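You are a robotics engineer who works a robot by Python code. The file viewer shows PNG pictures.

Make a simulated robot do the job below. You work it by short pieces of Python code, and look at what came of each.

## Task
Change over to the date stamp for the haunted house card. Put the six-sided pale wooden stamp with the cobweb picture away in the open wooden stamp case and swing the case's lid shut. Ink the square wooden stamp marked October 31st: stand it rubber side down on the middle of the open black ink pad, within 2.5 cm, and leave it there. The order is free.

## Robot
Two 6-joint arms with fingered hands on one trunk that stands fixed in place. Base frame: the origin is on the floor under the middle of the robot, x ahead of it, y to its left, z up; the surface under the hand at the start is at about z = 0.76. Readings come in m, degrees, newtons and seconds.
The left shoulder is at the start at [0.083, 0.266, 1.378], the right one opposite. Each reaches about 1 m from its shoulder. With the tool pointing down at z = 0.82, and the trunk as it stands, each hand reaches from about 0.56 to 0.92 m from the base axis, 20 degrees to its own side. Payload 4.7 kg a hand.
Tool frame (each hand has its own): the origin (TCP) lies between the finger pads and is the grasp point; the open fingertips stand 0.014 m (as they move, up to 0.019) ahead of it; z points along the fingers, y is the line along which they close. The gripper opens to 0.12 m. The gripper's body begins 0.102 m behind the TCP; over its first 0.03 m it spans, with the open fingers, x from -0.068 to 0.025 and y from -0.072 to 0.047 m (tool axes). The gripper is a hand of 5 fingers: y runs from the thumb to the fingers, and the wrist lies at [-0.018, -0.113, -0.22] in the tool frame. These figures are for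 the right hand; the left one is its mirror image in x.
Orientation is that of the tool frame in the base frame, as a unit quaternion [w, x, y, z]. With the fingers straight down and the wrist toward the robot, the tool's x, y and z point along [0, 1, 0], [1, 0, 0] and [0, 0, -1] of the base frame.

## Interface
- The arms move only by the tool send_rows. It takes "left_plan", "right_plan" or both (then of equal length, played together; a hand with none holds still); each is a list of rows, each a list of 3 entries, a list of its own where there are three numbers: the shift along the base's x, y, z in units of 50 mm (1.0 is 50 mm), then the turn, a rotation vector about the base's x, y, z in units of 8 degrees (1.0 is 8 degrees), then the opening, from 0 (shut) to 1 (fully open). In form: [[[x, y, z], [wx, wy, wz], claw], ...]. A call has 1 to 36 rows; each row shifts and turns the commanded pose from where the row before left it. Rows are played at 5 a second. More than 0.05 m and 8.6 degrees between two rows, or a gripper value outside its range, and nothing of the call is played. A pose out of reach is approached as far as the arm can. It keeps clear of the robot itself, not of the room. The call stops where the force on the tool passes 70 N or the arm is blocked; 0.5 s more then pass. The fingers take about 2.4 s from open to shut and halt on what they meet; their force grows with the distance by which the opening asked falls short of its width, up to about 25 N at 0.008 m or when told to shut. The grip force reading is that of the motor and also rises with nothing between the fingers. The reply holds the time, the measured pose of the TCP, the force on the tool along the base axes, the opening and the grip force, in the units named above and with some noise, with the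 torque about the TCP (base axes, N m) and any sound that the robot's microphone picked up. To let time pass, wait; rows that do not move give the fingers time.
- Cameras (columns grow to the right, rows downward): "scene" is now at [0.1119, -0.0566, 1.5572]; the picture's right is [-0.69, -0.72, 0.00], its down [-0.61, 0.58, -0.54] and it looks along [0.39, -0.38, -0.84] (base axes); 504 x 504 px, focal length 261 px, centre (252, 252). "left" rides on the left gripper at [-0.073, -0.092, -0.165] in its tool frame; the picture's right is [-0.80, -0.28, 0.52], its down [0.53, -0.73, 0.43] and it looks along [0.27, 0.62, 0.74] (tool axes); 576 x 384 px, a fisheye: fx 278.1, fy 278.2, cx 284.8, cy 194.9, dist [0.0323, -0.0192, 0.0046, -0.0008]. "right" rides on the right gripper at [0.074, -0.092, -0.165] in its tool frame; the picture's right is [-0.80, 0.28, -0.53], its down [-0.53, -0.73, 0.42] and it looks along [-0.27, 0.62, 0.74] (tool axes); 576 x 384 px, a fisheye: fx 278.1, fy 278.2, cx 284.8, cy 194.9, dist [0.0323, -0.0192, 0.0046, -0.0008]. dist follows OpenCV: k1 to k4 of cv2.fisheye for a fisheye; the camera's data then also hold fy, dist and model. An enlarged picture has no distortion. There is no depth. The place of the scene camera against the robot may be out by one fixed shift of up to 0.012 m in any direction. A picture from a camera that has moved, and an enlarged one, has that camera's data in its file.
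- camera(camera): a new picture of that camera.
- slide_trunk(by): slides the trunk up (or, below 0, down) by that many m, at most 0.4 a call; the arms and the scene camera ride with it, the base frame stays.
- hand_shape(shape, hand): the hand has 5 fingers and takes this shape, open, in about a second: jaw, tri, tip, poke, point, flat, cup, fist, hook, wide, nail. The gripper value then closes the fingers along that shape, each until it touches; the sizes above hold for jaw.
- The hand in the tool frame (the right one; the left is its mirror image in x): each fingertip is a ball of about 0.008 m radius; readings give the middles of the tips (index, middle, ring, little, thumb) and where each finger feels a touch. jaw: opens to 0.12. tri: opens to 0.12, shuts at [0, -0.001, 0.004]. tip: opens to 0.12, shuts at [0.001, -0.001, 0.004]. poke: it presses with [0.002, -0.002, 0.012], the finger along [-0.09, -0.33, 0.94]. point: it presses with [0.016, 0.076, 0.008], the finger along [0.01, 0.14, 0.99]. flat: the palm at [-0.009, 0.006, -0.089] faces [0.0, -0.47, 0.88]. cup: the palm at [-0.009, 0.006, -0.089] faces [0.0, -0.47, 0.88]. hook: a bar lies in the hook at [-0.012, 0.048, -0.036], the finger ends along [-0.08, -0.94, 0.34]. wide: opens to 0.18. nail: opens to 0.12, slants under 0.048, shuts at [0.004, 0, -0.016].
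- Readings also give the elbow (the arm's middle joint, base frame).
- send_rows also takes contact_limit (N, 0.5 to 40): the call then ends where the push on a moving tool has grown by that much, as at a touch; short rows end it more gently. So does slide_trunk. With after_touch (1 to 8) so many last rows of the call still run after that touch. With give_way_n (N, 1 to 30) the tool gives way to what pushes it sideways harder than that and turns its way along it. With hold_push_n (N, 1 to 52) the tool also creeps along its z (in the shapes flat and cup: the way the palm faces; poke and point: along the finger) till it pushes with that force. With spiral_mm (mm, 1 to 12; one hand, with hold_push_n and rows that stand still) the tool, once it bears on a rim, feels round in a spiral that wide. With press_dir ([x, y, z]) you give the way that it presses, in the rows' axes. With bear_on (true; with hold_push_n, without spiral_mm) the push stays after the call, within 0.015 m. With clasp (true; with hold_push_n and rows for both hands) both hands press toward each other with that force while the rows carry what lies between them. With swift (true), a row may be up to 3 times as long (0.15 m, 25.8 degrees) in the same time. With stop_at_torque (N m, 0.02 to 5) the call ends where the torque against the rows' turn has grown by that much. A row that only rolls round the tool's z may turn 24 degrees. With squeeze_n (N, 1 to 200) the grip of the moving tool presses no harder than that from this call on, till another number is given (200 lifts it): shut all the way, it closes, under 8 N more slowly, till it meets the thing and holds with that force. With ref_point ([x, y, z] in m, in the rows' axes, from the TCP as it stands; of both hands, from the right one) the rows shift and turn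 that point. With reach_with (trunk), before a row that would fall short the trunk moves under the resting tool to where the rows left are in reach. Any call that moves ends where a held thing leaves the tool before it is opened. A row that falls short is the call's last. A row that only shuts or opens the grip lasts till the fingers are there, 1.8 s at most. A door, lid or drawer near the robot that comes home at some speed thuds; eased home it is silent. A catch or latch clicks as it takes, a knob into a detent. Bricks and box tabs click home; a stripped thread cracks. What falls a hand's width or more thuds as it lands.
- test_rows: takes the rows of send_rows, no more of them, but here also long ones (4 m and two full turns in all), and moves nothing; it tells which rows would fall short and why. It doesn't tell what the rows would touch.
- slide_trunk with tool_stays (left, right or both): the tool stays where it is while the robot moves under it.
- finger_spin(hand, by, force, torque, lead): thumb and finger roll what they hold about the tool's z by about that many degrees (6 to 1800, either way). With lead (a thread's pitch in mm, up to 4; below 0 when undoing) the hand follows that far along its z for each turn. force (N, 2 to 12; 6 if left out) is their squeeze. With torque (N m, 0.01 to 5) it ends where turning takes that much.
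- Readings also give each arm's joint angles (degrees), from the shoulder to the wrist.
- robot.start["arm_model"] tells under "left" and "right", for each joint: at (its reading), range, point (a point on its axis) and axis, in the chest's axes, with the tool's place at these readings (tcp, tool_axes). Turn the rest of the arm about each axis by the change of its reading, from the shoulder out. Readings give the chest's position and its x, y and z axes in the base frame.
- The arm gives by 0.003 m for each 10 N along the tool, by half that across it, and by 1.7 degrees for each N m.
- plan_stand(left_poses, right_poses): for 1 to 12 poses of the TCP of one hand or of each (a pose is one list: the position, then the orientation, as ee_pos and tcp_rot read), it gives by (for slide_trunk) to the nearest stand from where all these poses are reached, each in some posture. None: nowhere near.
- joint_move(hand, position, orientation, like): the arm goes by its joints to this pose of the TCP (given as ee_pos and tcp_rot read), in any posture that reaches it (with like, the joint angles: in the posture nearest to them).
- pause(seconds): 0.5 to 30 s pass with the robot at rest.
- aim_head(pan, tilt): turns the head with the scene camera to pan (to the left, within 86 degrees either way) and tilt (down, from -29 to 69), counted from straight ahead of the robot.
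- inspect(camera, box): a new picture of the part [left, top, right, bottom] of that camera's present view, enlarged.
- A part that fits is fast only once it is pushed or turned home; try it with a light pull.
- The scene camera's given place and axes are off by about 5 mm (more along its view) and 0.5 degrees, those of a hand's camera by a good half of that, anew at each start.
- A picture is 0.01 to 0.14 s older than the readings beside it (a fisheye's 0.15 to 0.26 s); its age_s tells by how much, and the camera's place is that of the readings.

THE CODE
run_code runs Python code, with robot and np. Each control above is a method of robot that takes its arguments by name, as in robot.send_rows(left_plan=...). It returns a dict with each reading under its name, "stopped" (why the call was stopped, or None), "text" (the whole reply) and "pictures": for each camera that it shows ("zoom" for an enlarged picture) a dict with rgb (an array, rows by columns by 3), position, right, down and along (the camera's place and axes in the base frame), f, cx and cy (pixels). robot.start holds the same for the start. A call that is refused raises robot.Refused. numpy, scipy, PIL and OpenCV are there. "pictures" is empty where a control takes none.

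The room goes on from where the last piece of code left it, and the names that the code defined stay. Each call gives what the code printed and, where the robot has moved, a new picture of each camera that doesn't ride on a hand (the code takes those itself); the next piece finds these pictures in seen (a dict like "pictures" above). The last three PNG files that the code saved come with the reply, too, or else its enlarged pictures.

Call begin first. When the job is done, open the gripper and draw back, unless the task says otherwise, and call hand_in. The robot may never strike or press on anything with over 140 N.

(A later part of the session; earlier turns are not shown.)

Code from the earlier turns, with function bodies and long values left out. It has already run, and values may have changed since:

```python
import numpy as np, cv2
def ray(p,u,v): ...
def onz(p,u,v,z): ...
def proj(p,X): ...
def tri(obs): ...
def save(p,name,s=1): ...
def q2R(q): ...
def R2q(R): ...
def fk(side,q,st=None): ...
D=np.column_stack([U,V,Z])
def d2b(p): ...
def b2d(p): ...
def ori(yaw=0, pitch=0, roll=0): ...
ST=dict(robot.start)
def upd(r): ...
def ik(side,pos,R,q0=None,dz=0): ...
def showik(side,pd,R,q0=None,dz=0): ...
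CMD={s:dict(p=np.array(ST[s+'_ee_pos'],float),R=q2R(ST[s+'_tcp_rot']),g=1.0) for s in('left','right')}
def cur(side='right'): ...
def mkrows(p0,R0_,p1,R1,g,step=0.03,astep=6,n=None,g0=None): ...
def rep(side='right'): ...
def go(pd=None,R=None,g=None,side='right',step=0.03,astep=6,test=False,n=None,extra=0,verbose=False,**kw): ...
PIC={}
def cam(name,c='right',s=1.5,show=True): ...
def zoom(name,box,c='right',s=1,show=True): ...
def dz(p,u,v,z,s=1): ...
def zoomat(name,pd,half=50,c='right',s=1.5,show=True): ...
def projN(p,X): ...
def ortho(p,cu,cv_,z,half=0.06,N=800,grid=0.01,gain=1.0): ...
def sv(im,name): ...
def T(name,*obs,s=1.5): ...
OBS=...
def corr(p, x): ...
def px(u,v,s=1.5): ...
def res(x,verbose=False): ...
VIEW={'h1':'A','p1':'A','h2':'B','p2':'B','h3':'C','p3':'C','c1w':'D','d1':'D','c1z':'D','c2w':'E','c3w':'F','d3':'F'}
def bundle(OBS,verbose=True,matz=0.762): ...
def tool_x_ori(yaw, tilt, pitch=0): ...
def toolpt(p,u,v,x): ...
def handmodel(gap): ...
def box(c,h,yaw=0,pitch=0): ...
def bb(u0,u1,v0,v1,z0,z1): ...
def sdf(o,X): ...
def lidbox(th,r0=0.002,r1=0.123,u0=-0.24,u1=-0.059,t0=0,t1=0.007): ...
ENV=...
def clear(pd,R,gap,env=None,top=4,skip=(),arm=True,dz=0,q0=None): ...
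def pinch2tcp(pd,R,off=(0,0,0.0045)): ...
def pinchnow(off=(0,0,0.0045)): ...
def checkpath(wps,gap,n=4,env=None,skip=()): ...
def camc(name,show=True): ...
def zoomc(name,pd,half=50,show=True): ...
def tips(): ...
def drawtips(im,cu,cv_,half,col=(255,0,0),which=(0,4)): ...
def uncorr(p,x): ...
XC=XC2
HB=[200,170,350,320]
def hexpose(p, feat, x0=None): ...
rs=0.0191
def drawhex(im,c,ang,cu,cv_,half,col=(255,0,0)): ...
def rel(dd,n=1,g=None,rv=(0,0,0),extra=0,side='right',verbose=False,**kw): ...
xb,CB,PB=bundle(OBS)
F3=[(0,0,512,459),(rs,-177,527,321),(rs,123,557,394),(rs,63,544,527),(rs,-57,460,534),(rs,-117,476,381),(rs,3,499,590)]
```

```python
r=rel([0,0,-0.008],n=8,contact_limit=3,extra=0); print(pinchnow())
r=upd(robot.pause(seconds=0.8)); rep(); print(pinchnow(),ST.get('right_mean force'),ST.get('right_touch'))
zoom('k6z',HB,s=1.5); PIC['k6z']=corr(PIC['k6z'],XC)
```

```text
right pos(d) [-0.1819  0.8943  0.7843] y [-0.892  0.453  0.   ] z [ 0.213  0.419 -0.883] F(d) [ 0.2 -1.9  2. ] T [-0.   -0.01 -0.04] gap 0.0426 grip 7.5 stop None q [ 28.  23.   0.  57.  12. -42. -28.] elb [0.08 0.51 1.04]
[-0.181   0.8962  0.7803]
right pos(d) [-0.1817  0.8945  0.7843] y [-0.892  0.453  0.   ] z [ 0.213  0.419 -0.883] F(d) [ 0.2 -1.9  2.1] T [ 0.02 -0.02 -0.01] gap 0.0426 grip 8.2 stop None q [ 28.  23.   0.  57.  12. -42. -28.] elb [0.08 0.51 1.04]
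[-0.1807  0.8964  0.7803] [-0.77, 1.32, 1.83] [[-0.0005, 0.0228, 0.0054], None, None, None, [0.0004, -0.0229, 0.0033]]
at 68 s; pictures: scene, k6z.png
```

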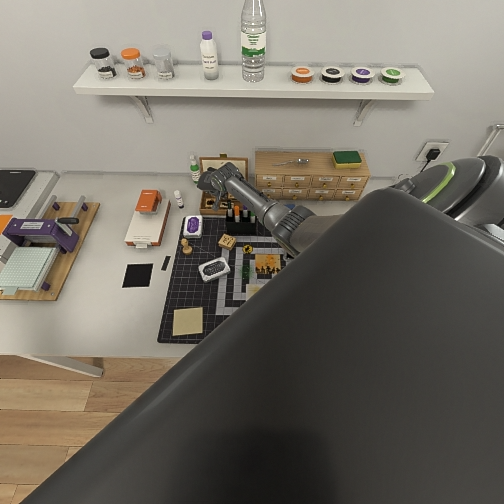

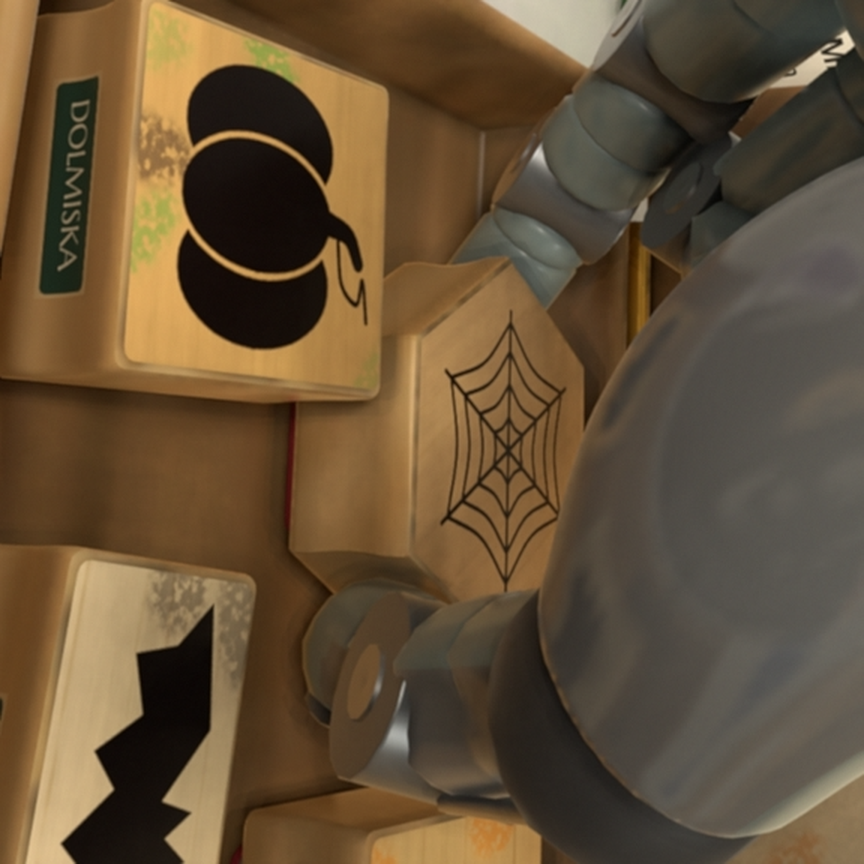

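```python
r=rel([0,0,0],g=0.42,extra=3); print(ST['right_fingertips'],ST.get('right_touch'),ST.get('right_mean force'))
zoom('k7z',HB,s=1.5)
```

```text
right pos(d) [-0.1819  0.8949  0.7827] y [-0.891  0.454 -0.001] z [ 0.215  0.419 -0.882] F(d) [-0.  -0.6  0.1] T [ 0.04  0.01 -0.03] gap 0.0499 grip 0.0 stop None q [ 28.  23.   0.  57.  12. -41. -28.] elb [0.08 0.5  1.04]
[[0.0002, 0.0327, 0.0045], [-0.0097, -0.0048, -0.0575], [-0.03, -0.0081, -0.0672], [-0.0432, -0.0089, -0.0747], [-0.0001, -0.035, 0.0038]] [[-0.0005, 0.0228, 0.0054], None, None, None, [0.0004, -0.0229, 0.0033]] [-0.17, 0.39, 0.57]
at 70 s; pictures: scene, k7z.png
```

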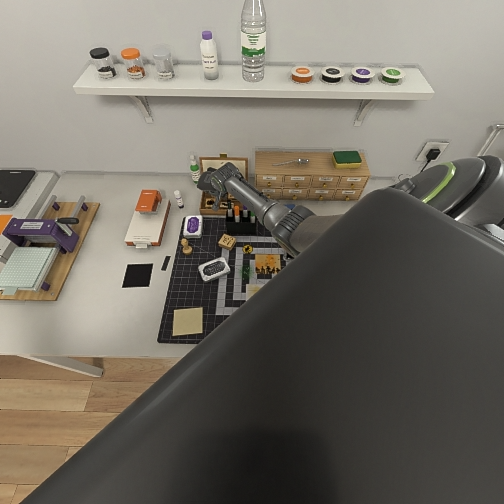

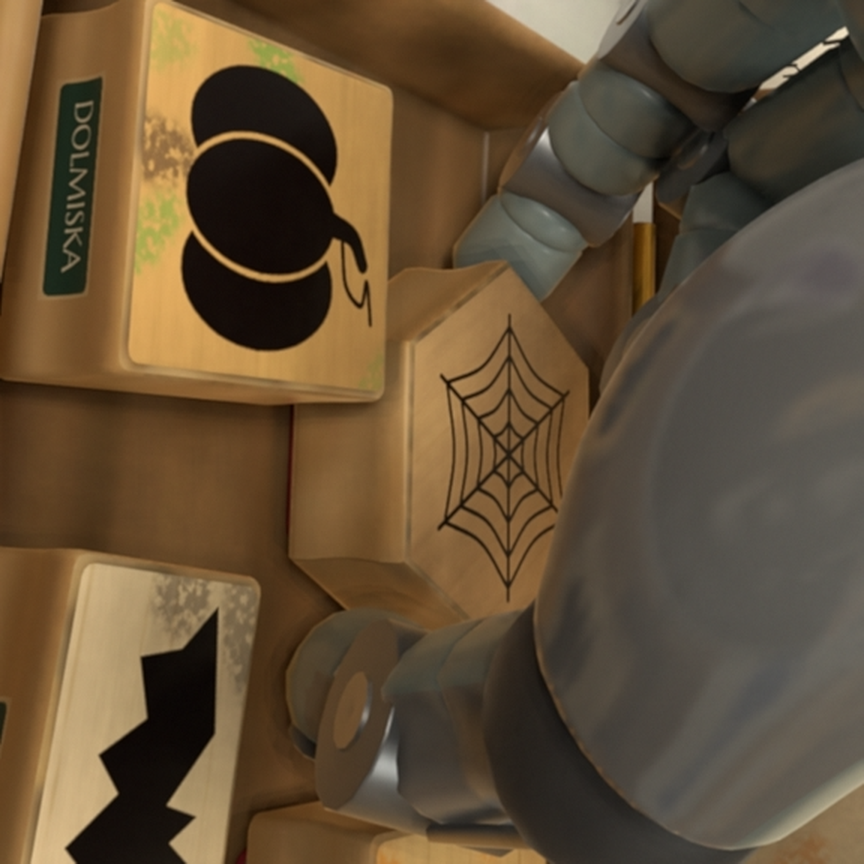

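```python
def upd(r):
    for k in ('right_touch','left_touch','right_mean force','left_mean force'): ST.pop(k,None)
    for k,v in r.items():
        if k not in('pictures','text'): ST[k]=v
    for l in r['text'].split('\n'):
        if any(w in l.lower() for w in ('sound','thud','click','heard','crack')): print('!!',l)
    return r
r=rel([0,-0.001,0.03],n=8,contact_limit=4)
r=rel([0,-0.012,0.07],n=6,extra=2)
zoomc('k8',[-0.17,0.88,0.79],half=110)
```

```text
right pos(d) [-0.1812  0.8931  0.8136] y [-0.891  0.454 -0.001] z [ 0.215  0.419 -0.882] F(d) [-0.1 -0.1  0.3] T [0.02 0.01 0.  ] gap 0.0499 grip 0.0 stop None q [ 27.  24.   0.  64.  12. -47. -27.] elb [0.09 0.51 1.04]
right pos(d) [-0.1824  0.8798  0.8844] y [-0.891  0.454 -0.001] z [ 0.215  0.419 -0.882] F(d) [-0.3  1.   0.4] T [-0.01  0.01  0.  ] gap 0.0499 grip 0.0 stop None q [ 26.  26.   0.  77.  13. -60. -24.] elb [0.11 0.51 1.04]
at 74 s; pictures: scene, k8.png
```

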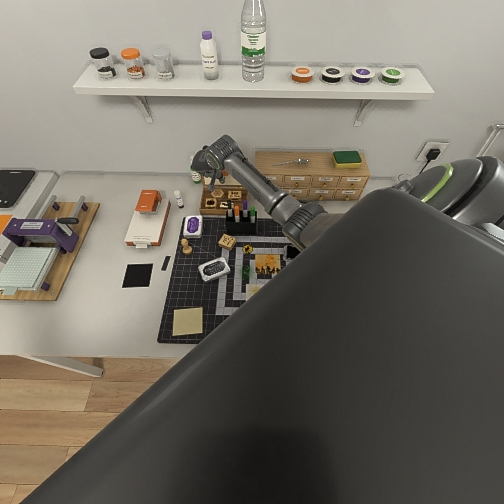

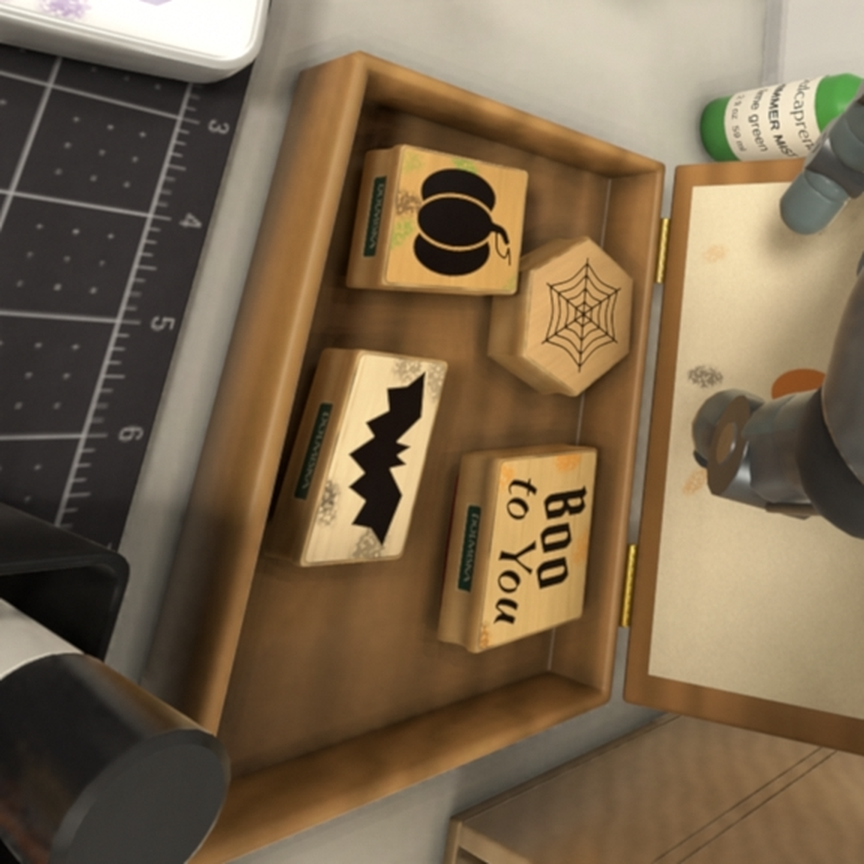

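```python
for n in ['a1','a2','c1']: PIC[n+'c']=corr(PIC[n],XC)
PIC['hc_tipc']=corr(PIC['hc_tip'],XC)
T('knobL top',('c1c',38,303),('a2c',145,323),('a1c',331,427),('hc_tipc',314,210))
T('purple ctr',('c1c',127,245),('a2c',230,292),('a1c',389,391),('hc_tipc',378,272))
T('black lid ctr',('c1c',100,472),('a2c',155,473),('hc_tipc',203,279))
T('tabR',('c1w',686,320),('c2w',730,255))
T('tabL',('c1w',635,280),('c2w',677,211),('c3w',700,327))
HV,HZ=0.930,0.792
ENV.update(wB=bb(-0.241,-0.059,0.923,0.928,0.76,0.792),wF=bb(-0.241,-0.059,0.8065,0.812,0.76,0.792),wL=bb(-0.241,-0.235,0.8065,0.928,0.76,0.792),wR=bb(-0.065,-0.059,0.8065,0.928,0.76,0.792),
  hex=bb(-0.205,-0.155,0.874,0.921,0.76,0.789),blid=box([-0.162,0.545,0.77],[0.05,0.036,0.015],25),date=box([-0.1305,0.667,0.773],[0.0245,0.0225,0.013],-24))
def lidenv(th):
    E=dict(ENV); E['lid']=lidbox(th,0.002,0.125); E['tab']=lidbox(th,0.12,0.140,-0.162,-0.134,0.001,0.004); return E
def thumb2tcp(pt,R,gap): return np.array(pt)-D.T@R.as_matrix()@np.array([0,-(gap/2+0.0085),0.004])
for yaw in (0,-10,-20,-30):
  for pitch in (20,30,40):
    for tilt in (0,-10,-20):
        R=tool_x_ori(yaw,tilt,pitch); c,info=clear(thumb2tcp([-0.154,0.789,0.783],R,0.05),R,0.05,lidenv(0),top=4,skip=('tab','wF','desk','wB','wL','wR','pump','bat','boo','hex'))
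        print(yaw,pitch,tilt,c,info)
```

```text
knobL top [-0.2685  0.6349  0.8188] [(-1.2, -0.0), (-0.7, 1.4), (0.3, -0.1), (1.3, 0.7)]
purple ctr [-0.2597  0.7372  0.7771] [(-1.6, -1.2), (-0.9, 0.6), (0.2, 0.8), (0.9, 1.3)]
black lid ctr [-0.1646  0.5586  0.7692] [(-1.2, -0.0), (-0.1, 1.5), (1.4, 0.6)]
tabR [-0.1359  0.9554  0.9331] [(-0.1, -0.0), (0.1, -0.0)]
tabL [-0.1617  0.9566  0.9317] [(-1.1, -0.3), (-1.2, 2.8), (3.1, -1.0)]
0 20 0 [(-6.0, 'pen1', 'p2'), (-3.0, 'lid', 'i1'), (-2.6, 'holder', 't3'), (1.9, 'pen2', 'p2')] q [ 16.  13.   0.  78. -34. -57.  60.] err 0.000 elb [0.1  0.41 0.98]
0 20 -10 [(-3.0, 'lid', 'i1'), (0.1, 'pen1', 'p2'), (7.9, 'holder', 't3'), (22.5, 'pen2', 'p2')] q [ 20.  10.   0.  73. -42. -63.  58.] err 0.000 elb [0.06 0.41 0.99]
0 20 -20 [(-3.0, 'lid', 'i1'), (14.6, 'holder', 't2'), (14.7, 'pen1', 'p2'), (35.9, 'knobL', 'cam')] q [ 24.   8.   0.  65. -50. -69.  57.] err 0.000 elb [0.02 0.42 1.  ]
0 30 0 [(-12.0, 'pen1', 'p2'), (-7.0, 'pen2', 'p2'), (-3.0, 'holder', 't3'), (7.6, 'lid', 'i1')] q [ 13.   9.   0.  77. -50. -50.  70.] err 0.000 elb [0.09 0.38 0.97]
0 30 -10 [(-5.6, 'pen1', 'p2'), (7.6, 'lid', 'i1'), (7.8, 'holder', 't3'), (15.0, 'pen2', 'p2')] q [ 17.   7.   0.  72. -57. -58.  68.] err 0.000 elb [0.06 0.38 0.98]
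0 30 -20 [(7.0, 'pen1', 'l2'), (7.7, 'lid', 'i1'), (13.5, 'knobL', 'cam'), (14.4, 'holder', 't1')] q [ 22.   5.   0.  64. -64. -65.  67.] err 0.000 elb [0.02 0.39 0.99]
0 40 0 [(-16.8, 'pen1', 'p2'), (-12.9, 'pen2', 'p2'), (-3.0, 'holder', 't3'), (8.9, 'lid', 't1')] q [ 11.   7.   0.  74. -70. -46.  84.] err 0.000 elb [0.09 0.36 0.96]
0 40 -10 [(-10.8, 'pen1', 'p2'), (5.4, 'knobL', 'cam'), (7.0, 'holder', 'r2'), (8.9, 'lid', 't1')] q [ 15.   5.   0.  69. -74. -55.  81.] err 0.000 elb [0.06 0.36 0.97]
0 40 -20 [(-10.3, 'knobL', 'cam'), (-4.3, 'pen1', 'l2'), (8.9, 'lid', 't1'), (10.7, 'holder', 'r2')] q [ 21.   3.   0.  61. -79. -63.  80.] err 0.000 elb [0.02 0.38 0.98]
-10 20 0 [(-7.0, 'pen1', 'p2'), (-3.0, 'lid', 'i1'), (3.6, 'holder', 't3'), (5.4, 'pen2', 'p2')] q [ 18.  11.   0.  75. -40. -64.  68.] err 0.000 elb [0.07 0.41 0.99]
-10 20 -10 [(-3.0, 'lid', 'i1'), (0.7, 'pen1', 'p2'), (13.6, 'holder', 't2'), (27.5, 'pen2', 'p2')] q [ 23.   9.   0.  68. -46. -71.  66.] err 0.000 elb [0.04 0.42 1.  ]
-10 20 -20 [(-3.0, 'lid', 'i1'), (15.8, 'holder', 't1'), (16.5, 'pen1', 'p2'), (42.6, 'purple', 't3')] q [ 28.   8.   0.  58. -51. -76.  65.] err 0.000 elb [-0.    0.43  1.02]
-10 30 0 [(-11.7, 'pen1', 'p2'), (-0.9, 'pen2', 'p2'), (4.8, 'holder', 't3'), (7.6, 'lid', 'i1')] q [ 16.   7.   0.  73. -56. -59.  77.] err 0.000 elb [0.07 0.38 0.98]
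-10 30 -10 [(-4.2, 'pen1', 'p2'), (7.6, 'lid', 'i1'), (11.6, 'holder', 'r2'), (21.4, 'pen2', 'p2')] q [ 21.   6.   0.  66. -60. -67.  75.] err 0.000 elb [0.03 0.39 0.99]
-10 30 -20 [(4.4, 'pen1', 'l2'), (7.7, 'lid', 'i1'), (15.6, 'holder', 't1'), (20.8, 'knobL', 'cam')] q [ 27.   5.   0.  56. -65. -74.  74.] err 0.000 elb [-0.01  0.41  1.01]
-10 40 0 [(-15.3, 'pen1', 'p2'), (-4.5, 'pen2', 'p2'), (3.2, 'holder', 'r2'), (8.9, 'lid', 't1')] q [ 15.   5.   0.  69. -73. -56.  89.] err 0.000 elb [0.06 0.36 0.97]
-10 40 -10 [(-10.4, 'pen1', 'l2'), (5.4, 'knobL', 'cam'), (6.4, 'holder', 'r2'), (8.9, 'lid', 't1')] q [ 20.   4.   0.  62. -76. -65.  86.] err 0.000 elb [0.02 0.38 0.98]
-10 40 -20 [(-3.3, 'knobL', 'cam'), (-1.9, 'pen1', 'l2'), (8.9, 'lid', 't1'), (11.7, 'holder', 'r2')] q [ 26.   3.   0.  51. -78. -74.  85.] err 0.000 elb [-0.01  0.4   1.  ]
-20 20 0 [(-8.0, 'pen1', 'p2'), (-3.0, 'lid', 'i1'), (8.6, 'pen2', 'p2'), (9.6, 'holder', 't3')] q [ 21.   9.   0.  70. -45. -72.  76.] err 0.000 elb [0.05 0.41 0.99]
-20 20 -10 [(-3.0, 'lid', 'i1'), (1.0, 'pen1', 'p2'), (15.7, 'holder', 't1'), (30.9, 'pen2', 'p2')] q [ 27.   8.   0.  62. -48. -78.  74.] err 0.000 elb [0.01 0.43 1.01]
-20 20 -20 [(-3.0, 'lid', 'i1'), (12.8, 'pen1', 'l2'), (16.0, 'holder', 't1'), (39.4, 'purple', 't3')] q [ 34.   8.   0.  49. -51. -83.  74.] err 0.000 elb [-0.03  0.45  1.04]
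-20 30 0 [(-11.5, 'pen1', 'p2'), (4.1, 'pen2', 'p2'), (5.9, 'holder', 'r2'), (7.6, 'lid', 'i1')] q [ 20.   6.   0.  68. -60. -68.  84.] err 0.000 elb [0.04 0.39 0.99]
-20 30 -10 [(-3.0, 'pen1', 'p2'), (7.6, 'lid', 'i1'), (9.8, 'holder', 'r2'), (25.9, 'pen2', 'p2')] q [ 26.   5.   0.  59. -62. -76.  82.] err 0.000 elb [0.   0.41 1.  ]
-20 30 -20 [(3.1, 'pen1', 'l2'), (7.7, 'lid', 'i1'), (15.1, 'holder', 'r2'), (32.4, 'purple', 't3')] q [ 33.   5.   0.  46. -64. -82.  82.] err 0.000 elb [-0.04  0.44  1.03]
-20 40 0 [(-15.1, 'pen1', 'l2'), (1.7, 'pen2', 'p2'), (2.9, 'holder', 'r2'), (8.9, 'lid', 't1')] q [ 20.   4.   0.  63. -75. -67.  94.] err 0.000 elb [0.03 0.38 0.98]
-20 40 -10 [(-11.8, 'pen1', 'l2'), (6.7, 'holder', 'r2'), (8.9, 'lid', 't1'), (10.8, 'knobL', 'cam')] q [ 26.   3.   0.  53. -75. -76.  92.] err 0.000 elb [-0.01  0.4   1.  ]
-20 40 -20 [(-0.6, 'pen1', 'l1'), (5.1, 'knobL', 'w'), (8.9, 'lid', 't1'), (13.1, 'holder', 'r2')] q [ 34.   3.   0.  38. -75. -83.  93.] err 0.000 elb [-0.05  0.43  1.04]
-30 20 0 [(-9.0, 'pen1', 'p2'), (-3.0, 'lid', 'i1'), (7.7, 'holder', 'r2'), (10.4, 'pen2', 'p2')] q [ 25.   9.   0.  65. -47. -79.  84.] err 0.000 elb [0.02 0.43 1.  ]
-30 20 -10 [(-3.0, 'lid', 'i1'), (0.8, 'pen1', 'p2'), (13.2, 'holder', 'r2'), (32.4, 'pen2', 'p2')] q [ 31.   8.   0.  54. -48. -85.  82.] err 0.000 elb [-0.01  0.45  1.03]
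-30 20 -20 [(-3.0, 'lid', 'i1'), (9.2, 'pen1', 'l2'), (16.0, 'holder', 't1'), (36.9, 'purple', 't3')] q [ 40.   8.   0.  38. -49. -88.  83.] err 0.000 elb [-0.06  0.48  1.07]
-30 30 0 [(-11.2, 'pen1', 'p2'), (4.0, 'holder', 'r2'), (7.4, 'pen2', 'p2'), (7.6, 'lid', 'i1')] q [ 25.   5.   0.  61. -61. -77.  91.] err 0.000 elb [0.01 0.41 1.  ]
-30 30 -10 [(-7.9, 'pen1', 'l2'), (7.6, 'lid', 'i1'), (8.6, 'holder', 'r2'), (28.4, 'pen2', 'p2')] q [ 31.   5.   0.  50. -61. -84.  89.] err 0.000 elb [-0.03  0.43  1.03]
-30 30 -20 [(3.4, 'pen1', 'l2'), (7.7, 'lid', 'i1'), (14.9, 'holder', 'r2'), (29.1, 'purple', 't3')] q [ 41.   6.   0.  30. -60. -88.  93.] err 0.000 elb [-0.08  0.47  1.07]
-30 40 0 [(-18.7, 'pen1', 'l2'), (2.9, 'holder', 'r2'), (8.5, 'pen2', 'p2'), (8.9, 'lid', 't1')] q [ 25.   3.   0.  54. -75. -77.  99.] err 0.000 elb [-0.01  0.4   1.  ]
-30 40 -10 [(-13.2, 'pen1', 'l1'), (7.8, 'holder', 'r2'), (8.9, 'lid', 't1'), (9.6, 'knobL', 'w')] q [ 33.   3.   0.  41. -73. -85.  99.] err 0.000 elb [-0.05  0.43  1.03]
-30 40 -20 [(-1.8, 'pen1', 'l1'), (8.3, 'knobL', 'w'), (8.9, 'lid', 't1'), (14.9, 'holder', 'r2')] q [ 48.   4.   0.  10. -68. -87. 109.] err 0.015 elb [-0.12  0.47  1.11]
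at 74 s; pictures: none, as the robot has not moved
```

```python
ENV['knobL']=bb(-0.287,-0.25,0.617,0.655,0.76,0.828); ENV['purple']=bb(-0.295,-0.225,0.69,0.787,0.76,0.78)
res_=[]
for yaw in (-10,0,10,20):
  for pitch in (15,20,25):
    for tilt in (-20,-27,-35):
        R=tool_x_ori(yaw,tilt,pitch); c,info=clear(thumb2tcp([-0.154,0.783,0.787],R,0.05),R,0.05,lidenv(0),top=4,skip=('tab','wF','desk','wB','wL','wR','pump','bat','boo','hex','lid'))
        cl,_=clear(thumb2tcp([-0.154,0.783,0.787],R,0.05),R,0.05,{'lid':lidenv(0)['lid']},arm=False)
        res_.append((c[0][0],yaw,pitch,tilt,c,cl,info))
for x in sorted(res_,key=lambda x:-x[0])[:16]: print(x[1:])
```

```text
(-10, 15, -20, [(12.5, 'holder', 't1'), (17.5, 'pen1', 'l2'), (52.2, 'purple', 't3'), (52.5, 'pen2', 'p2')], [(-4.6, 'lid', 'i1')], 'q [ 29.   9.   0.  60. -45. -79.  61.] err 0.000 elb [0.   0.44 1.02]')
(-10, 15, -27, [(12.5, 'holder', 't1'), (21.1, 'pen1', 'l2'), (45.9, 'purple', 't3'), (59.5, 'pen2', 'l2')], [(-4.5, 'lid', 'i1')], 'q [ 33.   8.   0.  51. -49. -81.  61.] err 0.000 elb [-0.03  0.45  1.04]')
(-10, 15, -35, [(12.5, 'holder', 't1'), (24.3, 'pen1', 't1'), (38.5, 'purple', 't3'), (63.6, 'pen2', 't1')], [(-4.5, 'lid', 'i1')], 'q [ 40.   7.   0.  37. -53. -83.  64.] err 0.000 elb [-0.06  0.47  1.07]')
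(-10, 20, -27, [(12.5, 'holder', 't1'), (15.4, 'pen1', 'l2'), (43.2, 'purple', 't3'), (54.7, 'knobL', 'cam')], [(1.1, 'lid', 'i1')], 'q [ 32.   6.   0.  52. -55. -80.  65.] err 0.000 elb [-0.03  0.44  1.03]')
(-10, 20, -35, [(12.5, 'holder', 't1'), (23.4, 'pen1', 'l2'), (35.9, 'purple', 't3'), (55.4, 'knobL', 'cam')], [(1.1, 'lid', 'i1')], 'q [ 39.   6.   0.  37. -58. -83.  68.] err 0.000 elb [-0.06  0.46  1.06]')
(-10, 25, -35, [(12.5, 'holder', 't1'), (20.0, 'pen1', 'l2'), (33.0, 'purple', 't3'), (43.0, 'knobL', 'w')], [(6.6, 'lid', 'i1')], 'q [ 38.   5.   0.  36. -64. -83.  73.] err 0.000 elb [-0.07  0.45  1.06]')
(0, 15, -27, [(12.5, 'holder', 't1'), (24.1, 'pen1', 'l2'), (47.1, 'knobL', 'cam'), (48.7, 'purple', 't3')], [(-4.5, 'lid', 'i1')], 'q [ 28.   8.   0.  60. -49. -75.  53.] err 0.000 elb [-0.    0.43  1.02]')
(0, 15, -35, [(12.5, 'holder', 't1'), (24.3, 'pen1', 't1'), (38.8, 'knobL', 'cam'), (40.9, 'purple', 't3')], [(-4.5, 'lid', 'i1')], 'q [ 33.   6.   0.  50. -54. -78.  54.] err 0.000 elb [-0.03  0.44  1.03]')
(0, 20, -27, [(12.5, 'holder', 't1'), (17.8, 'pen1', 'l2'), (35.7, 'knobL', 'cam'), (46.5, 'purple', 't3')], [(1.1, 'lid', 'i1')], 'q [ 27.   6.   0.  60. -55. -73.  57.] err 0.000 elb [0.   0.42 1.01]')
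(0, 20, -35, [(12.5, 'holder', 't1'), (24.3, 'pen1', 't1'), (29.6, 'knobL', 'cam'), (38.7, 'purple', 't3')], [(1.1, 'lid', 'i1')], 'q [ 32.   5.   0.  50. -60. -77.  58.] err 0.000 elb [-0.03  0.43  1.03]')
(0, 25, -35, [(12.5, 'holder', 't1'), (19.8, 'pen1', 'l2'), (20.6, 'knobL', 'cam'), (36.3, 'purple', 't3')], [(6.6, 'lid', 'i1')], 'q [ 31.   4.   0.  50. -66. -76.  63.] err 0.000 elb [-0.03  0.42  1.02]')
(10, 15, -35, [(12.5, 'holder', 't1'), (20.2, 'knobL', 'cam'), (24.3, 'pen1', 't1'), (44.1, 'purple', 't3')], [(-4.5, 'lid', 'i1')], 'q [ 28.   6.   0.  59. -54. -71.  45.] err 0.000 elb [-0.    0.42  1.01]')
(0, 15, -20, [(12.4, 'holder', 't1'), (19.5, 'pen1', 'p2'), (49.1, 'pen2', 'p2'), (54.9, 'purple', 't2')], [(-4.6, 'lid', 'i1')], 'q [ 25.   9.   0.  67. -43. -72.  52.] err 0.000 elb [0.02 0.43 1.  ]')
(0, 20, -20, [(12.4, 'holder', 't1'), (14.9, 'pen1', 'l2'), (44.8, 'pen2', 'p2'), (47.5, 'knobL', 'cam')], [(1.0, 'lid', 'i1')], 'q [ 23.   7.   0.  67. -50. -70.  56.] err 0.000 elb [0.03 0.41 1.  ]')
(10, 15, -27, [(12.3, 'holder', 't1'), (23.3, 'pen1', 't2'), (38.8, 'knobL', 'cam'), (52.2, 'purple', 't3')], [(-4.5, 'lid', 'i1')], 'q [ 24.   8.   0.  67. -46. -68.  44.] err 0.000 elb [0.02 0.42 1.  ]')
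(10, 20, -27, [(12.2, 'holder', 't1'), (20.2, 'pen1', 'l2'), (29.6, 'knobL', 'cam'), (50.6, 'purple', 't3')], [(1.1, 'lid', 'i1')], 'q [ 22.   7.   0.  67. -53. -65.  49.] err 0.000 elb [0.03 0.4  0.99]')
at 74 s; pictures: none, as the robot has not moved
```

```python
def lidpt(th,r_,n_,u=-0.152):
    a=np.radians(th); return np.array([u,HV,HZ])+np.array([0,-np.cos(a),np.sin(a)])*r_+np.array([0,np.sin(a),np.cos(a)])*n_
KN=dict(th=[-3,0,5,12,25,45,65,85,101.5],r=[0.147,0.146,0.142,0.136,0.127,0.121,0.117,0.114,0.112],n=[-0.003,-0.005,-0.009,-0.012,-0.013,-0.013,-0.014,-0.016,-0.020],
        pitch=[24,24,24,24,24,22,18,12,7],gap=[0.06,0.06,0.056,0.05,0.04,0.03,0.028,0.03,0.032],tilt=[-32,-32,-32,-32,-31,-30,-28,-26,-25],u=[-0.155,-0.155,-0.155,-0.154,-0.152,-0.15,-0.148,-0.148,-0.148])
def lidpose(th):
    k={a:np.interp(th,KN['th'],KN[a]) for a in KN}
    R=tool_x_ori(-2,k['tilt'],k['pitch']); return thumb2tcp(lidpt(th,k['r'],k['n'],k['u']),R,k['gap']),R,k['gap']
def lidrange(pd,R,gap,th):
    ok=[]
    for t in np.arange(max(0,th-20),min(101.5,th+20)+.01,0.5):
        E=lidenv(t); c,_=clear(pd,R,gap,{k:E[k] for k in('lid','tab')},arm=False)
        if c[0][0]>=0: ok.append(t)
    return (float(min(ok)),float(max(ok))) if ok else None
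q=None
for th in [101.5,95,85,75,65,55,45,35,25,18,12,5,0,-3]:
    pd,R,gap=lidpose(th); c,info=clear(pd,R,gap,lidenv(th),top=3,skip=('lid','tab'),q0=q); q,_=ik('right',d2b(pd),R,q)
    print(th,pd.round(3),lidrange(pd,R,gap,th),c,info)
pd,R,gap=lidpose(101.5); print(clear(pd,R,gap,lidenv(101.5),top=3)); print(clear(pd+[0,0,0.05],R,gap,lidenv(101.5),top=3))
```

```text
101.5 [-0.149  0.957  0.912] (96.5, 101.5) [(15.9, 'wall', 'i3'), (33.0, 'shelf', 'fore'), (92.9, 'spray', 'i3')] q [ 48.  22.   0.  40. -28. -73.  43.] err 0.000 elb [-0.03  0.57  1.14]
95 [-0.149  0.945  0.913] (90.5, 100.5) [(29.4, 'wall', 'i3'), (48.9, 'shelf', 'fore'), (93.8, 'spray', 'i3')] q [ 45.  21.   0.  46. -30. -76.  43.] err 0.000 elb [-0.02  0.55  1.12]
85 [-0.149  0.926  0.913] (82.0, 92.0) [(50.4, 'wall', 'i3'), (76.3, 'shelf', 'fore'), (94.9, 'spray', 'i3')] q [ 41.  19.   0.  53. -34. -78.  44.] err 0.000 elb [-0.01  0.54  1.1 ]
75 [-0.149  0.907  0.909] (55.0, 82.0) [(72.3, 'wall', 'i3'), (92.5, 'pen1', 't3'), (98.3, 'spray', 'i3')] q [ 38.  17.   0.  58. -39. -80.  45.] err 0.000 elb [-0.01  0.52  1.07]
65 [-0.149  0.888  0.902] (45.0, 72.0) [(73.5, 'pen1', 't3'), (92.5, 'boo', 't1'), (93.5, 'bat', 't1')] q [ 35.  14.   0.  62. -44. -80.  47.] err 0.000 elb [-0.01  0.49  1.06]
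55 [-0.15   0.871  0.893] (35.0, 62.5) [(57.4, 'pen1', 't3'), (79.3, 'holder', 't2'), (81.3, 'bat', 't1')] q [ 33.  12.   0.  63. -49. -80.  48.] err 0.000 elb [-0.01  0.48  1.04]
45 [-0.151  0.856  0.88 ] (25.0, 52.5) [(45.0, 'pen1', 't3'), (59.9, 'holder', 't2'), (67.9, 'bat', 't1')] q [ 32.  10.   0.  63. -53. -80.  50.] err 0.000 elb [-0.01  0.46  1.03]
35 [-0.152  0.844  0.866] (15.0, 43.5) [(38.9, 'pen1', 't3'), (41.4, 'holder', 't2'), (51.6, 'wF', 't1')] q [ 31.   8.   0.  62. -56. -79.  53.] err 0.000 elb [-0.01  0.45  1.03]
25 [-0.153  0.834  0.849] (5.0, 33.5) [(26.1, 'holder', 't2'), (32.4, 'wF', 't1'), (34.3, 'pen1', 't2')] q [ 30.   7.   0.  60. -59. -78.  56.] err 0.000 elb [-0.01  0.44  1.02]
18 [-0.154  0.828  0.837] (0.0, 26.0) [(20.0, 'wF', 't1'), (20.5, 'holder', 't2'), (27.5, 'bat', 't1')] q [ 30.   6.   0.  57. -60. -78.  58.] err 0.000 elb [-0.02  0.43  1.02]
12 [-0.155  0.824  0.825] (0.0, 19.0) [(10.9, 'wF', 't1'), (19.2, 'holder', 't1'), (23.7, 'bat', 't1')] q [ 31.   6.   0.  55. -61. -77.  60.] err 0.000 elb [-0.02  0.43  1.02]
5 [-0.156  0.82   0.813] (5.5, 12.0) [(9.6, 'wF', 't1'), (16.0, 'holder', 't1'), (23.3, 'pen1', 'l2')] q [ 31.   5.   0.  53. -62. -77.  62.] err 0.000 elb [-0.02  0.43  1.02]
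0 [-0.156  0.818  0.806] (1.0, 7.0) [(13.0, 'wF', 't1'), (13.8, 'holder', 't1'), (15.5, 'desk', 't1')] q [ 31.   5.   0.  51. -63. -76.  63.] err 0.000 elb [-0.03  0.43  1.02]
-3 [-0.156  0.817  0.8  ] (0.0, 2.5) [(9.8, 'desk', 't1'), (12.5, 'bat', 'i1'), (13.5, 'holder', 't1')] q [ 31.   5.   0.  50. -63. -76.  64.] err 0.000 elb [-0.03  0.43  1.02]
([(10.5, 'lid', 't1'), (13.0, 'tab', 't1'), (15.9, 'wall', 'i3')], 'q [ 48.  22.   0.  40. -28. -73.  43.] err 0.000 elb [-0.03  0.57  1.14]')
([(3.1, 'shelf', 'w'), (15.9, 'wall', 'i3'), (27.9, 'tab', 't1')], 'q [ 47.  23.   0.  49. -25. -80.  38.] err 0.000 elb [-0.02  0.57  1.14]')
at 74 s; pictures: none, as the robot has not moved
```

```python
print('wall foot',b2d(onz(CB['c2w'],*px(200,80),0.76)),b2d(onz(CB['c2w'],*px(205,68),0.76)),b2d(onz(CB['c3w'],*px(450,150),0.76)))
T('bracket',('a1c',563,133),('hc_tipc',667,204),('k1',663,110))
KN['pitch']=[24,24,24,24,24,22,20,16,14]; KN['r']=[0.147,0.146,0.142,0.136,0.127,0.121,0.115,0.110,0.106]; KN['gap'][-1]=0.034; KN['gap'][-2]=0.031
for th in [101.5,95,85,75,65]:
    pd,R,gap=lidpose(th); print(th,pd.round(3),lidrange(pd,R,gap,th),clear(pd,R,gap,lidenv(th),top=4))
pd0,Rl0,gap0=lidpose(101.5)
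Rup=tool_x_ori(-2,-25,22)
wps=[([-0.18,0.87,0.955],tool_x_ori(50,-28,5)),([-0.16,0.88,0.965],Rup),(pd0+[0,0.008,0.052],Rup),(pd0,Rl0)]
checkpath(wps,0.034,n=3,env=lidenv(101.5))
```

```text
wall foot [-0.3845  1.0304  0.76  ] [-0.3877  1.0393  0.76  ] [-0.425  1.03   0.76 ]
bracket [-0.4184  1.0449  1.0083] [(-0.5, -0.1), (-0.1, 0.8), (1.1, -0.6)]
101.5 [-0.149  0.955  0.91 ] (96.0, 101.5) ([(10.5, 'lid', 'i1'), (13.2, 'tab', 'm2'), (22.1, 'wall', 'i3'), (64.4, 'shelf', 'fore')], 'q [ 44.  20.   0.  45. -35. -72.  48.] err 0.000 elb [-0.02  0.55  1.11]')
95 [-0.149  0.944  0.911] (90.5, 100.5) ([(8.9, 'lid', 't1'), (10.4, 'tab', 'm2'), (34.2, 'wall', 'i3'), (75.0, 'shelf', 'fore')], 'q [ 42.  19.   0.  49. -36. -74.  47.] err 0.000 elb [-0.02  0.54  1.1 ]')
85 [-0.149  0.927  0.91 ] (82.0, 92.0) ([(6.5, 'lid', 't1'), (8.6, 'tab', 'm2'), (53.2, 'wall', 'i3'), (93.6, 'shelf', 'w')], 'q [ 40.  18.   0.  54. -38. -76.  47.] err 0.000 elb [-0.01  0.53  1.09]')
75 [-0.149  0.907  0.907] (55.0, 82.5) ([(5.5, 'lid', 't1'), (8.2, 'tab', 't1'), (74.2, 'wall', 'i3'), (89.2, 'pen1', 't3')], 'q [ 37.  16.   0.  59. -42. -78.  47.] err 0.000 elb [-0.01  0.51  1.07]')
65 [-0.149  0.889  0.901] (45.0, 72.5) ([(4.5, 'lid', 't1'), (6.3, 'tab', 't1'), (71.6, 'pen1', 't3'), (90.7, 'boo', 't1')], 'q [ 35.  14.   0.  62. -47. -79.  48.] err 0.000 elb [-0.01  0.49  1.05]')
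[-0.182  0.877  0.908] [(50.7, 'lid', 'i1'), (66.0, 'tab', 'i1')] q [ 26.  25.   0.  81.   9. -62. -18.] err 0.000 elb [0.1  0.51 1.04]
[-0.181  0.873  0.931] [(57.2, 'lid', 'i1'), (68.4, 'tab', 'i1')] q [ 26.  25.   0.  84.   5. -66. -13.] err 0.000 elb [0.1  0.51 1.04]
[-0.18   0.87   0.955] [(64.8, 'shelf', 'p2'), (67.8, 'lid', 'i1')] q [ 26.  25.   0.  88.   2. -70.  -8.] err 0.000 elb [0.1  0.51 1.05]
[-0.173  0.873  0.958] [(64.1, 'shelf', 'p2'), (64.2, 'tab', 'i1')] q [ 27.  20.   0.  87. -17. -73.   9.] err 0.000 elb [0.07 0.5  1.04]
[-0.167  0.877  0.962] [(58.9, 'tab', 'i1'), (62.2, 'shelf', 'p2')] q [ 30.  16.   0.  82. -33. -78.  26.] err 0.000 elb [0.04 0.49 1.04]
[-0.16   0.88   0.965] [(58.7, 'tab', 'i1'), (61.5, 'shelf', 'p2')] q [ 34.  14.   0.  74. -45. -84.  42.] err 0.000 elb [-0.    0.49  1.05]
[-0.156  0.908  0.964] [(38.8, 'tab', 'i1'), (49.9, 'lid', 'i1')] q [ 36.  16.   0.  68. -43. -82.  44.] err 0.000 elb [-0.    0.51  1.07]
[-0.153  0.936  0.963] [(30.1, 'tab', 'i1'), (44.9, 'lid', 'i1')] q [ 39.  18.   0.  62. -42. -78.  46.] err 0.000 elb [-0.    0.53  1.08]
[-0.149  0.963  0.962] [(17.0, 'tab', 't1'), (20.9, 'wall', 'i3')] q [ 42.  20.   0.  55. -41. -75.  48.] err 0.000 elb [-0.01  0.54  1.1 ]
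[-0.149  0.961  0.944] [(11.8, 'tab', 't1'), (15.2, 'lid', 't1')] q [ 42.  20.   0.  52. -39. -74.  48.] err 0.000 elb [-0.01  0.54  1.11]
[-0.149  0.958  0.927] [(10.7, 'lid', 't1'), (11.7, 'tab', 't1')] q [ 43.  20.   0.  49. -37. -73.  48.] err 0.000 elb [-0.02  0.55  1.11]
[-0.149  0.955  0.91 ] [(10.5, 'lid', 'i1'), (13.2, 'tab', 'm2')] q [ 44.  20.   0.  45. -35. -72.  48.] err 0.000 elb [-0.02  0.55  1.11]
at 74 s; pictures: none, as the robot has not moved
```

```python
ENV['wall']=bb(-1,1,1.03,1.1,0.7,2)
def g4(gap): return gap/0.122
for pd,R in wps[:3]:
    r=go(pd,R,g=g4(0.034),step=0.015,astep=4)
    if r['stopped']: break
r=go(extra=2); print(tips()[[0,4]])
zoomc('l1',[-0.148,0.958,0.93],half=90)
zoomat('l1s',[-0.16,0.92,0.92],half=42,c='scene')
```

```text
right pos(d) [-0.1784  0.8716  0.9548] y [-0.762  0.642  0.082] z [ 0.244  0.402 -0.882] F(d) [-0.2 -0.6  0.4] T [0.   0.03 0.04] gap 0.0354 grip 0.1 stop None q [ 26.  26.   0.  88.   2. -71.  -7.] elb [0.1  0.51 1.05]
right pos(d) [-0.1594  0.8831  0.9627] y [0.031 0.924 0.381] z [ 0.433  0.331 -0.838] F(d) [0.4 0.1 0.6] T [-0.03 -0.06  0.02] gap 0.0354 grip 0.0 stop None q [ 34.  14.   0.  75. -45. -84.  42.] elb [0.01 0.49 1.05]
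right pos(d) [-0.1489  0.9612  0.962 ] y [0.034 0.929 0.369] z [ 0.438  0.318 -0.841] F(d) [-0.6  0.4  1.3] T [0.   0.   0.02] gap 0.0355 grip 0.0 stop None q [ 41.  20.   0.  57. -40. -76.  47.] elb [-0.    0.54  1.1 ]
right pos(d) [-0.1489  0.9612  0.9618] y [0.034 0.929 0.369] z [ 0.438  0.318 -0.841] F(d) [ 0.1 -0.4  0.2] T [ 0.04  0.01 -0.03] gap 0.0355 grip 0.0 stop None q [ 41.  20.   0.  57. -40. -76.  47.] elb [-0.    0.54  1.1 ]
[[-0.1464  0.9857  0.9666]
 [-0.1484  0.9376  0.95  ]]
at 82 s; pictures: scene, l1.png, l1s.png
```

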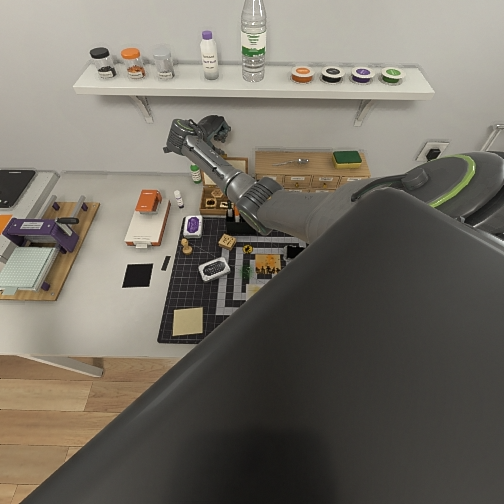

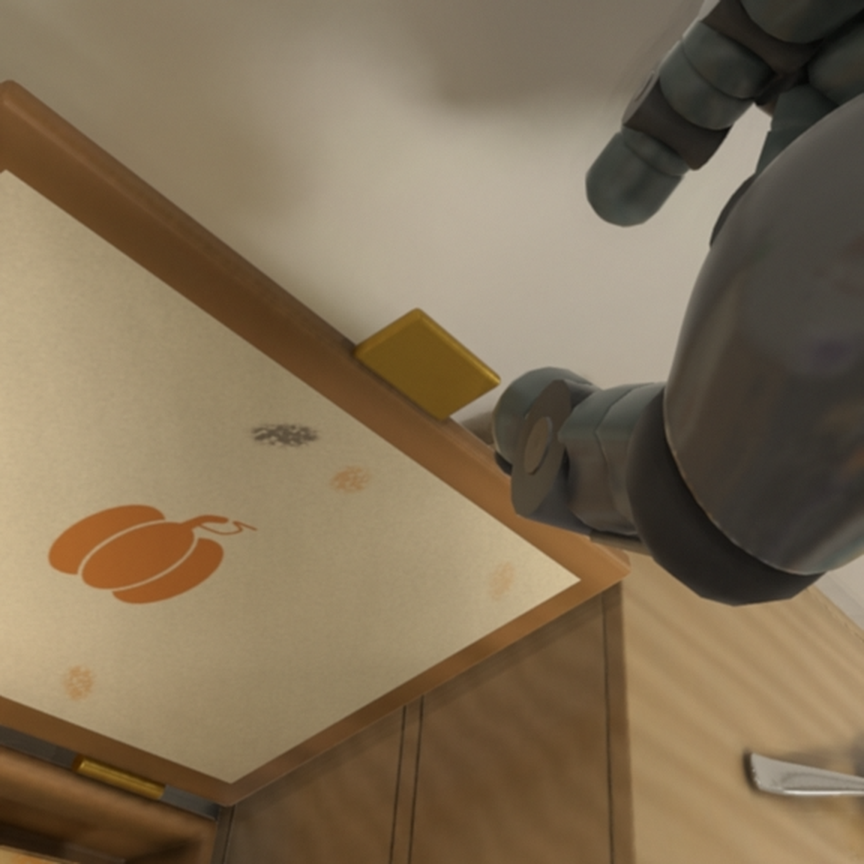

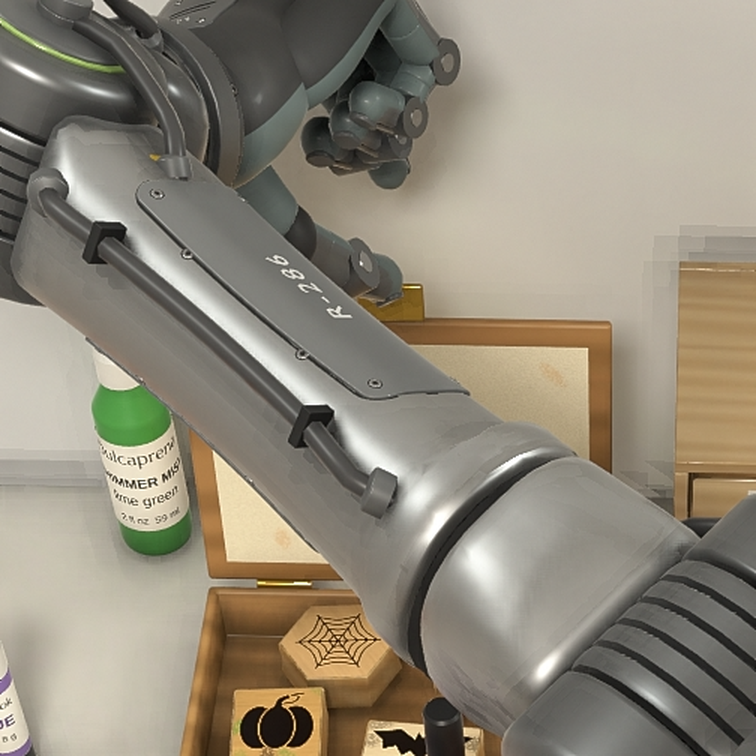

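```python
PIC['c1wb']=CB['c1w'];PIC['c2wb']=CB['c2w'];PIC['c3wb']=CB['c3w']
T('tabL',('c1wb',635,280),('c2wb',677,211),('c3wb',700,327),('l1',417,308))
T('tabR',('c1wb',686,320),('c2wb',730,255),('l1',501,380))
T('paperTR',('c1wb',780,474),('l1',581,580))
r=go(pd0,Rl0,step=0.005,astep=1.5,contact_limit=3,extra=2); print(tips()[[0,4]],ST.get('right_touch'))
zoomc('l2',[-0.148,0.958,0.91],half=90)
```

```text
tabL [-0.1616  0.9614  0.9287] [(0.2, -0.6), (0.5, -0.8), (0.6, 0.0), (-3.2, 3.2)]
tabR [-0.1355  0.9596  0.9297] [(0.4, 0.7), (0.8, -2.7), (-2.5, 3.8)]
paperTR [-0.0667  0.9527  0.9054] [(1.1, -1.1), (-2.3, 1.9)]
right pos(d) [-0.1493  0.9574  0.9098] y [0.039 0.97  0.241] z [ 0.429  0.201 -0.88 ] F(d) [ 0.1  0.1 -0.1] T [ 0.04 -0.01  0.02] gap 0.0355 grip 0.1 stop None q [ 44.  20.   0.  47. -35. -73.  47.] elb [-0.02  0.54  1.11]
[[-0.1467  0.9823  0.9112]
 [-0.1489  0.9325  0.9012]] None
at 85 s; pictures: scene, l2.png
```

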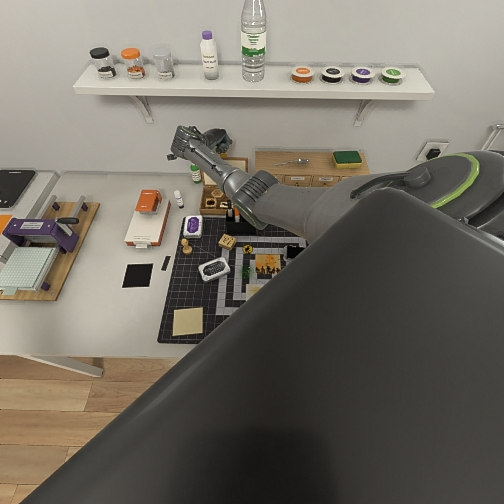

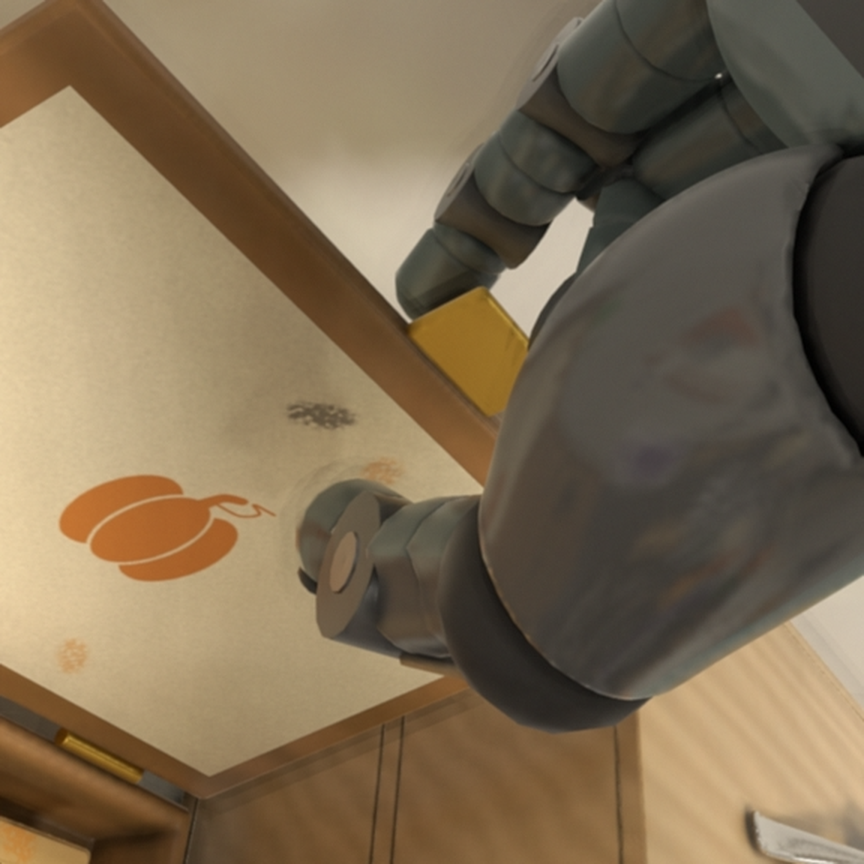

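```python
def arc(ths,gap=None,**kw):
    p0,Ra=cur(); rows=[]; g=CMD['right']['g'] if gap is None else g4(gap)
    for th in ths:
        pd,R,gp=lidpose(th)
        gn=g*0.122
        pd=pd+D.T@R.as_matrix()@np.array([0,(gn-gp)/2,0])   # keep the thumb on its planned track
        rows+=mkrows(p0,Ra,d2b(pd),R,g,n=1); p0,Ra=d2b(pd),R
    r=upd(robot.send_rows(right_plan=rows,**kw)); CMD['right']['g']=g; rep(); print(tips()[[0,4]],ST.get('right_touch')); return r
r=arc(np.arange(100,64,-2.5),contact_limit=5)
r=upd(robot.pause(seconds=0.8)); print(ST.get('right_mean force'),ST.get('right_touch'))
zoomc('l3',pinchnow()+[0,0,-0.02],half=120)
```

```text
right pos(d) [-0.1505  0.8886  0.9032] y [0.029 0.94  0.339] z [ 0.478  0.285 -0.831] F(d) [ 0.4  0.1 -0.1] T [-0.02  0.01 -0.03] gap 0.0355 grip 0.1 stop None q [ 34.  14.   0.  63. -46. -80.  47.] elb [-0.    0.49  1.05]
[[-0.1479  0.9132  0.9073]
 [-0.1497  0.8647  0.8922]] None
[-0.18, -0.15, 0.08] None
at 89 s; pictures: scene, l3.png
```

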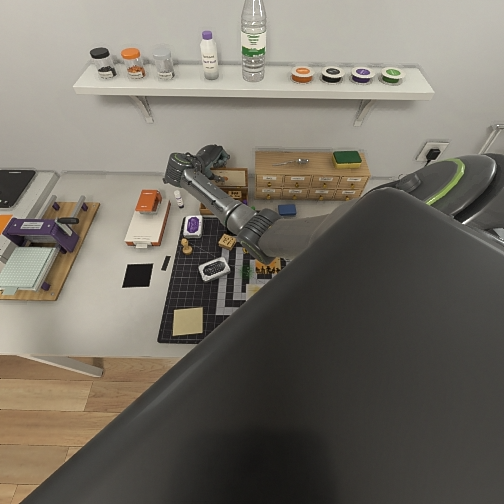

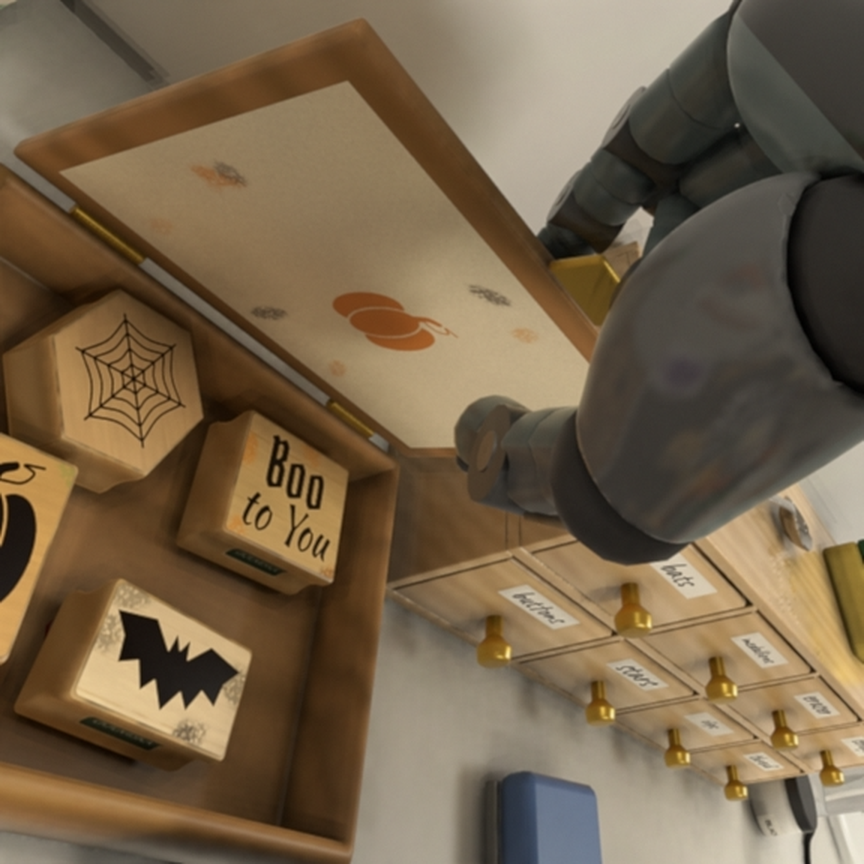

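```python
def lidangle(p,u,v,r_=0.1153,uu=-0.2308,n_=0.0015):
    ths=np.arange(-2,103,0.25); e=[np.linalg.norm(proj(p,d2b(lidpt(t,r_,n_,uu)))-px(u,v)) for t in ths]; i=int(np.argmin(e)); print('lid angle',ths[i],'res',round(e[i],1)); return ths[i]
lidangle(PIC['l2'],71,86); lidangle(PIC['l3'],349,80)
r=arc(np.arange(62.5,34,-2.5),contact_limit=5)
r=upd(robot.pause(seconds=0.8)); print(ST.get('right_mean force'),ST.get('right_touch'))
zoomc('l4',pinchnow()+[-0.02,0,-0.01],half=130)
```

```text
lid angle 102.75 res 8.8
lid angle 74.25 res 4.1
right pos(d) [-0.1524  0.8416  0.8645] y [0.032 0.918 0.394] z [ 0.517  0.323 -0.793] F(d) [-0.6 -0.8 -0.4] T [-0.01  0.02  0.  ] gap 0.0355 grip 0.0 stop None q [ 30.   8.   0.  63. -56. -80.  52.] elb [-0.01  0.44  1.03]
[[-0.1495  0.8659  0.8701]
 [-0.1519  0.8185  0.8521]] None
[0.1, 0.29, -0.02] None
at 93 s; pictures: scene, l4.png
```

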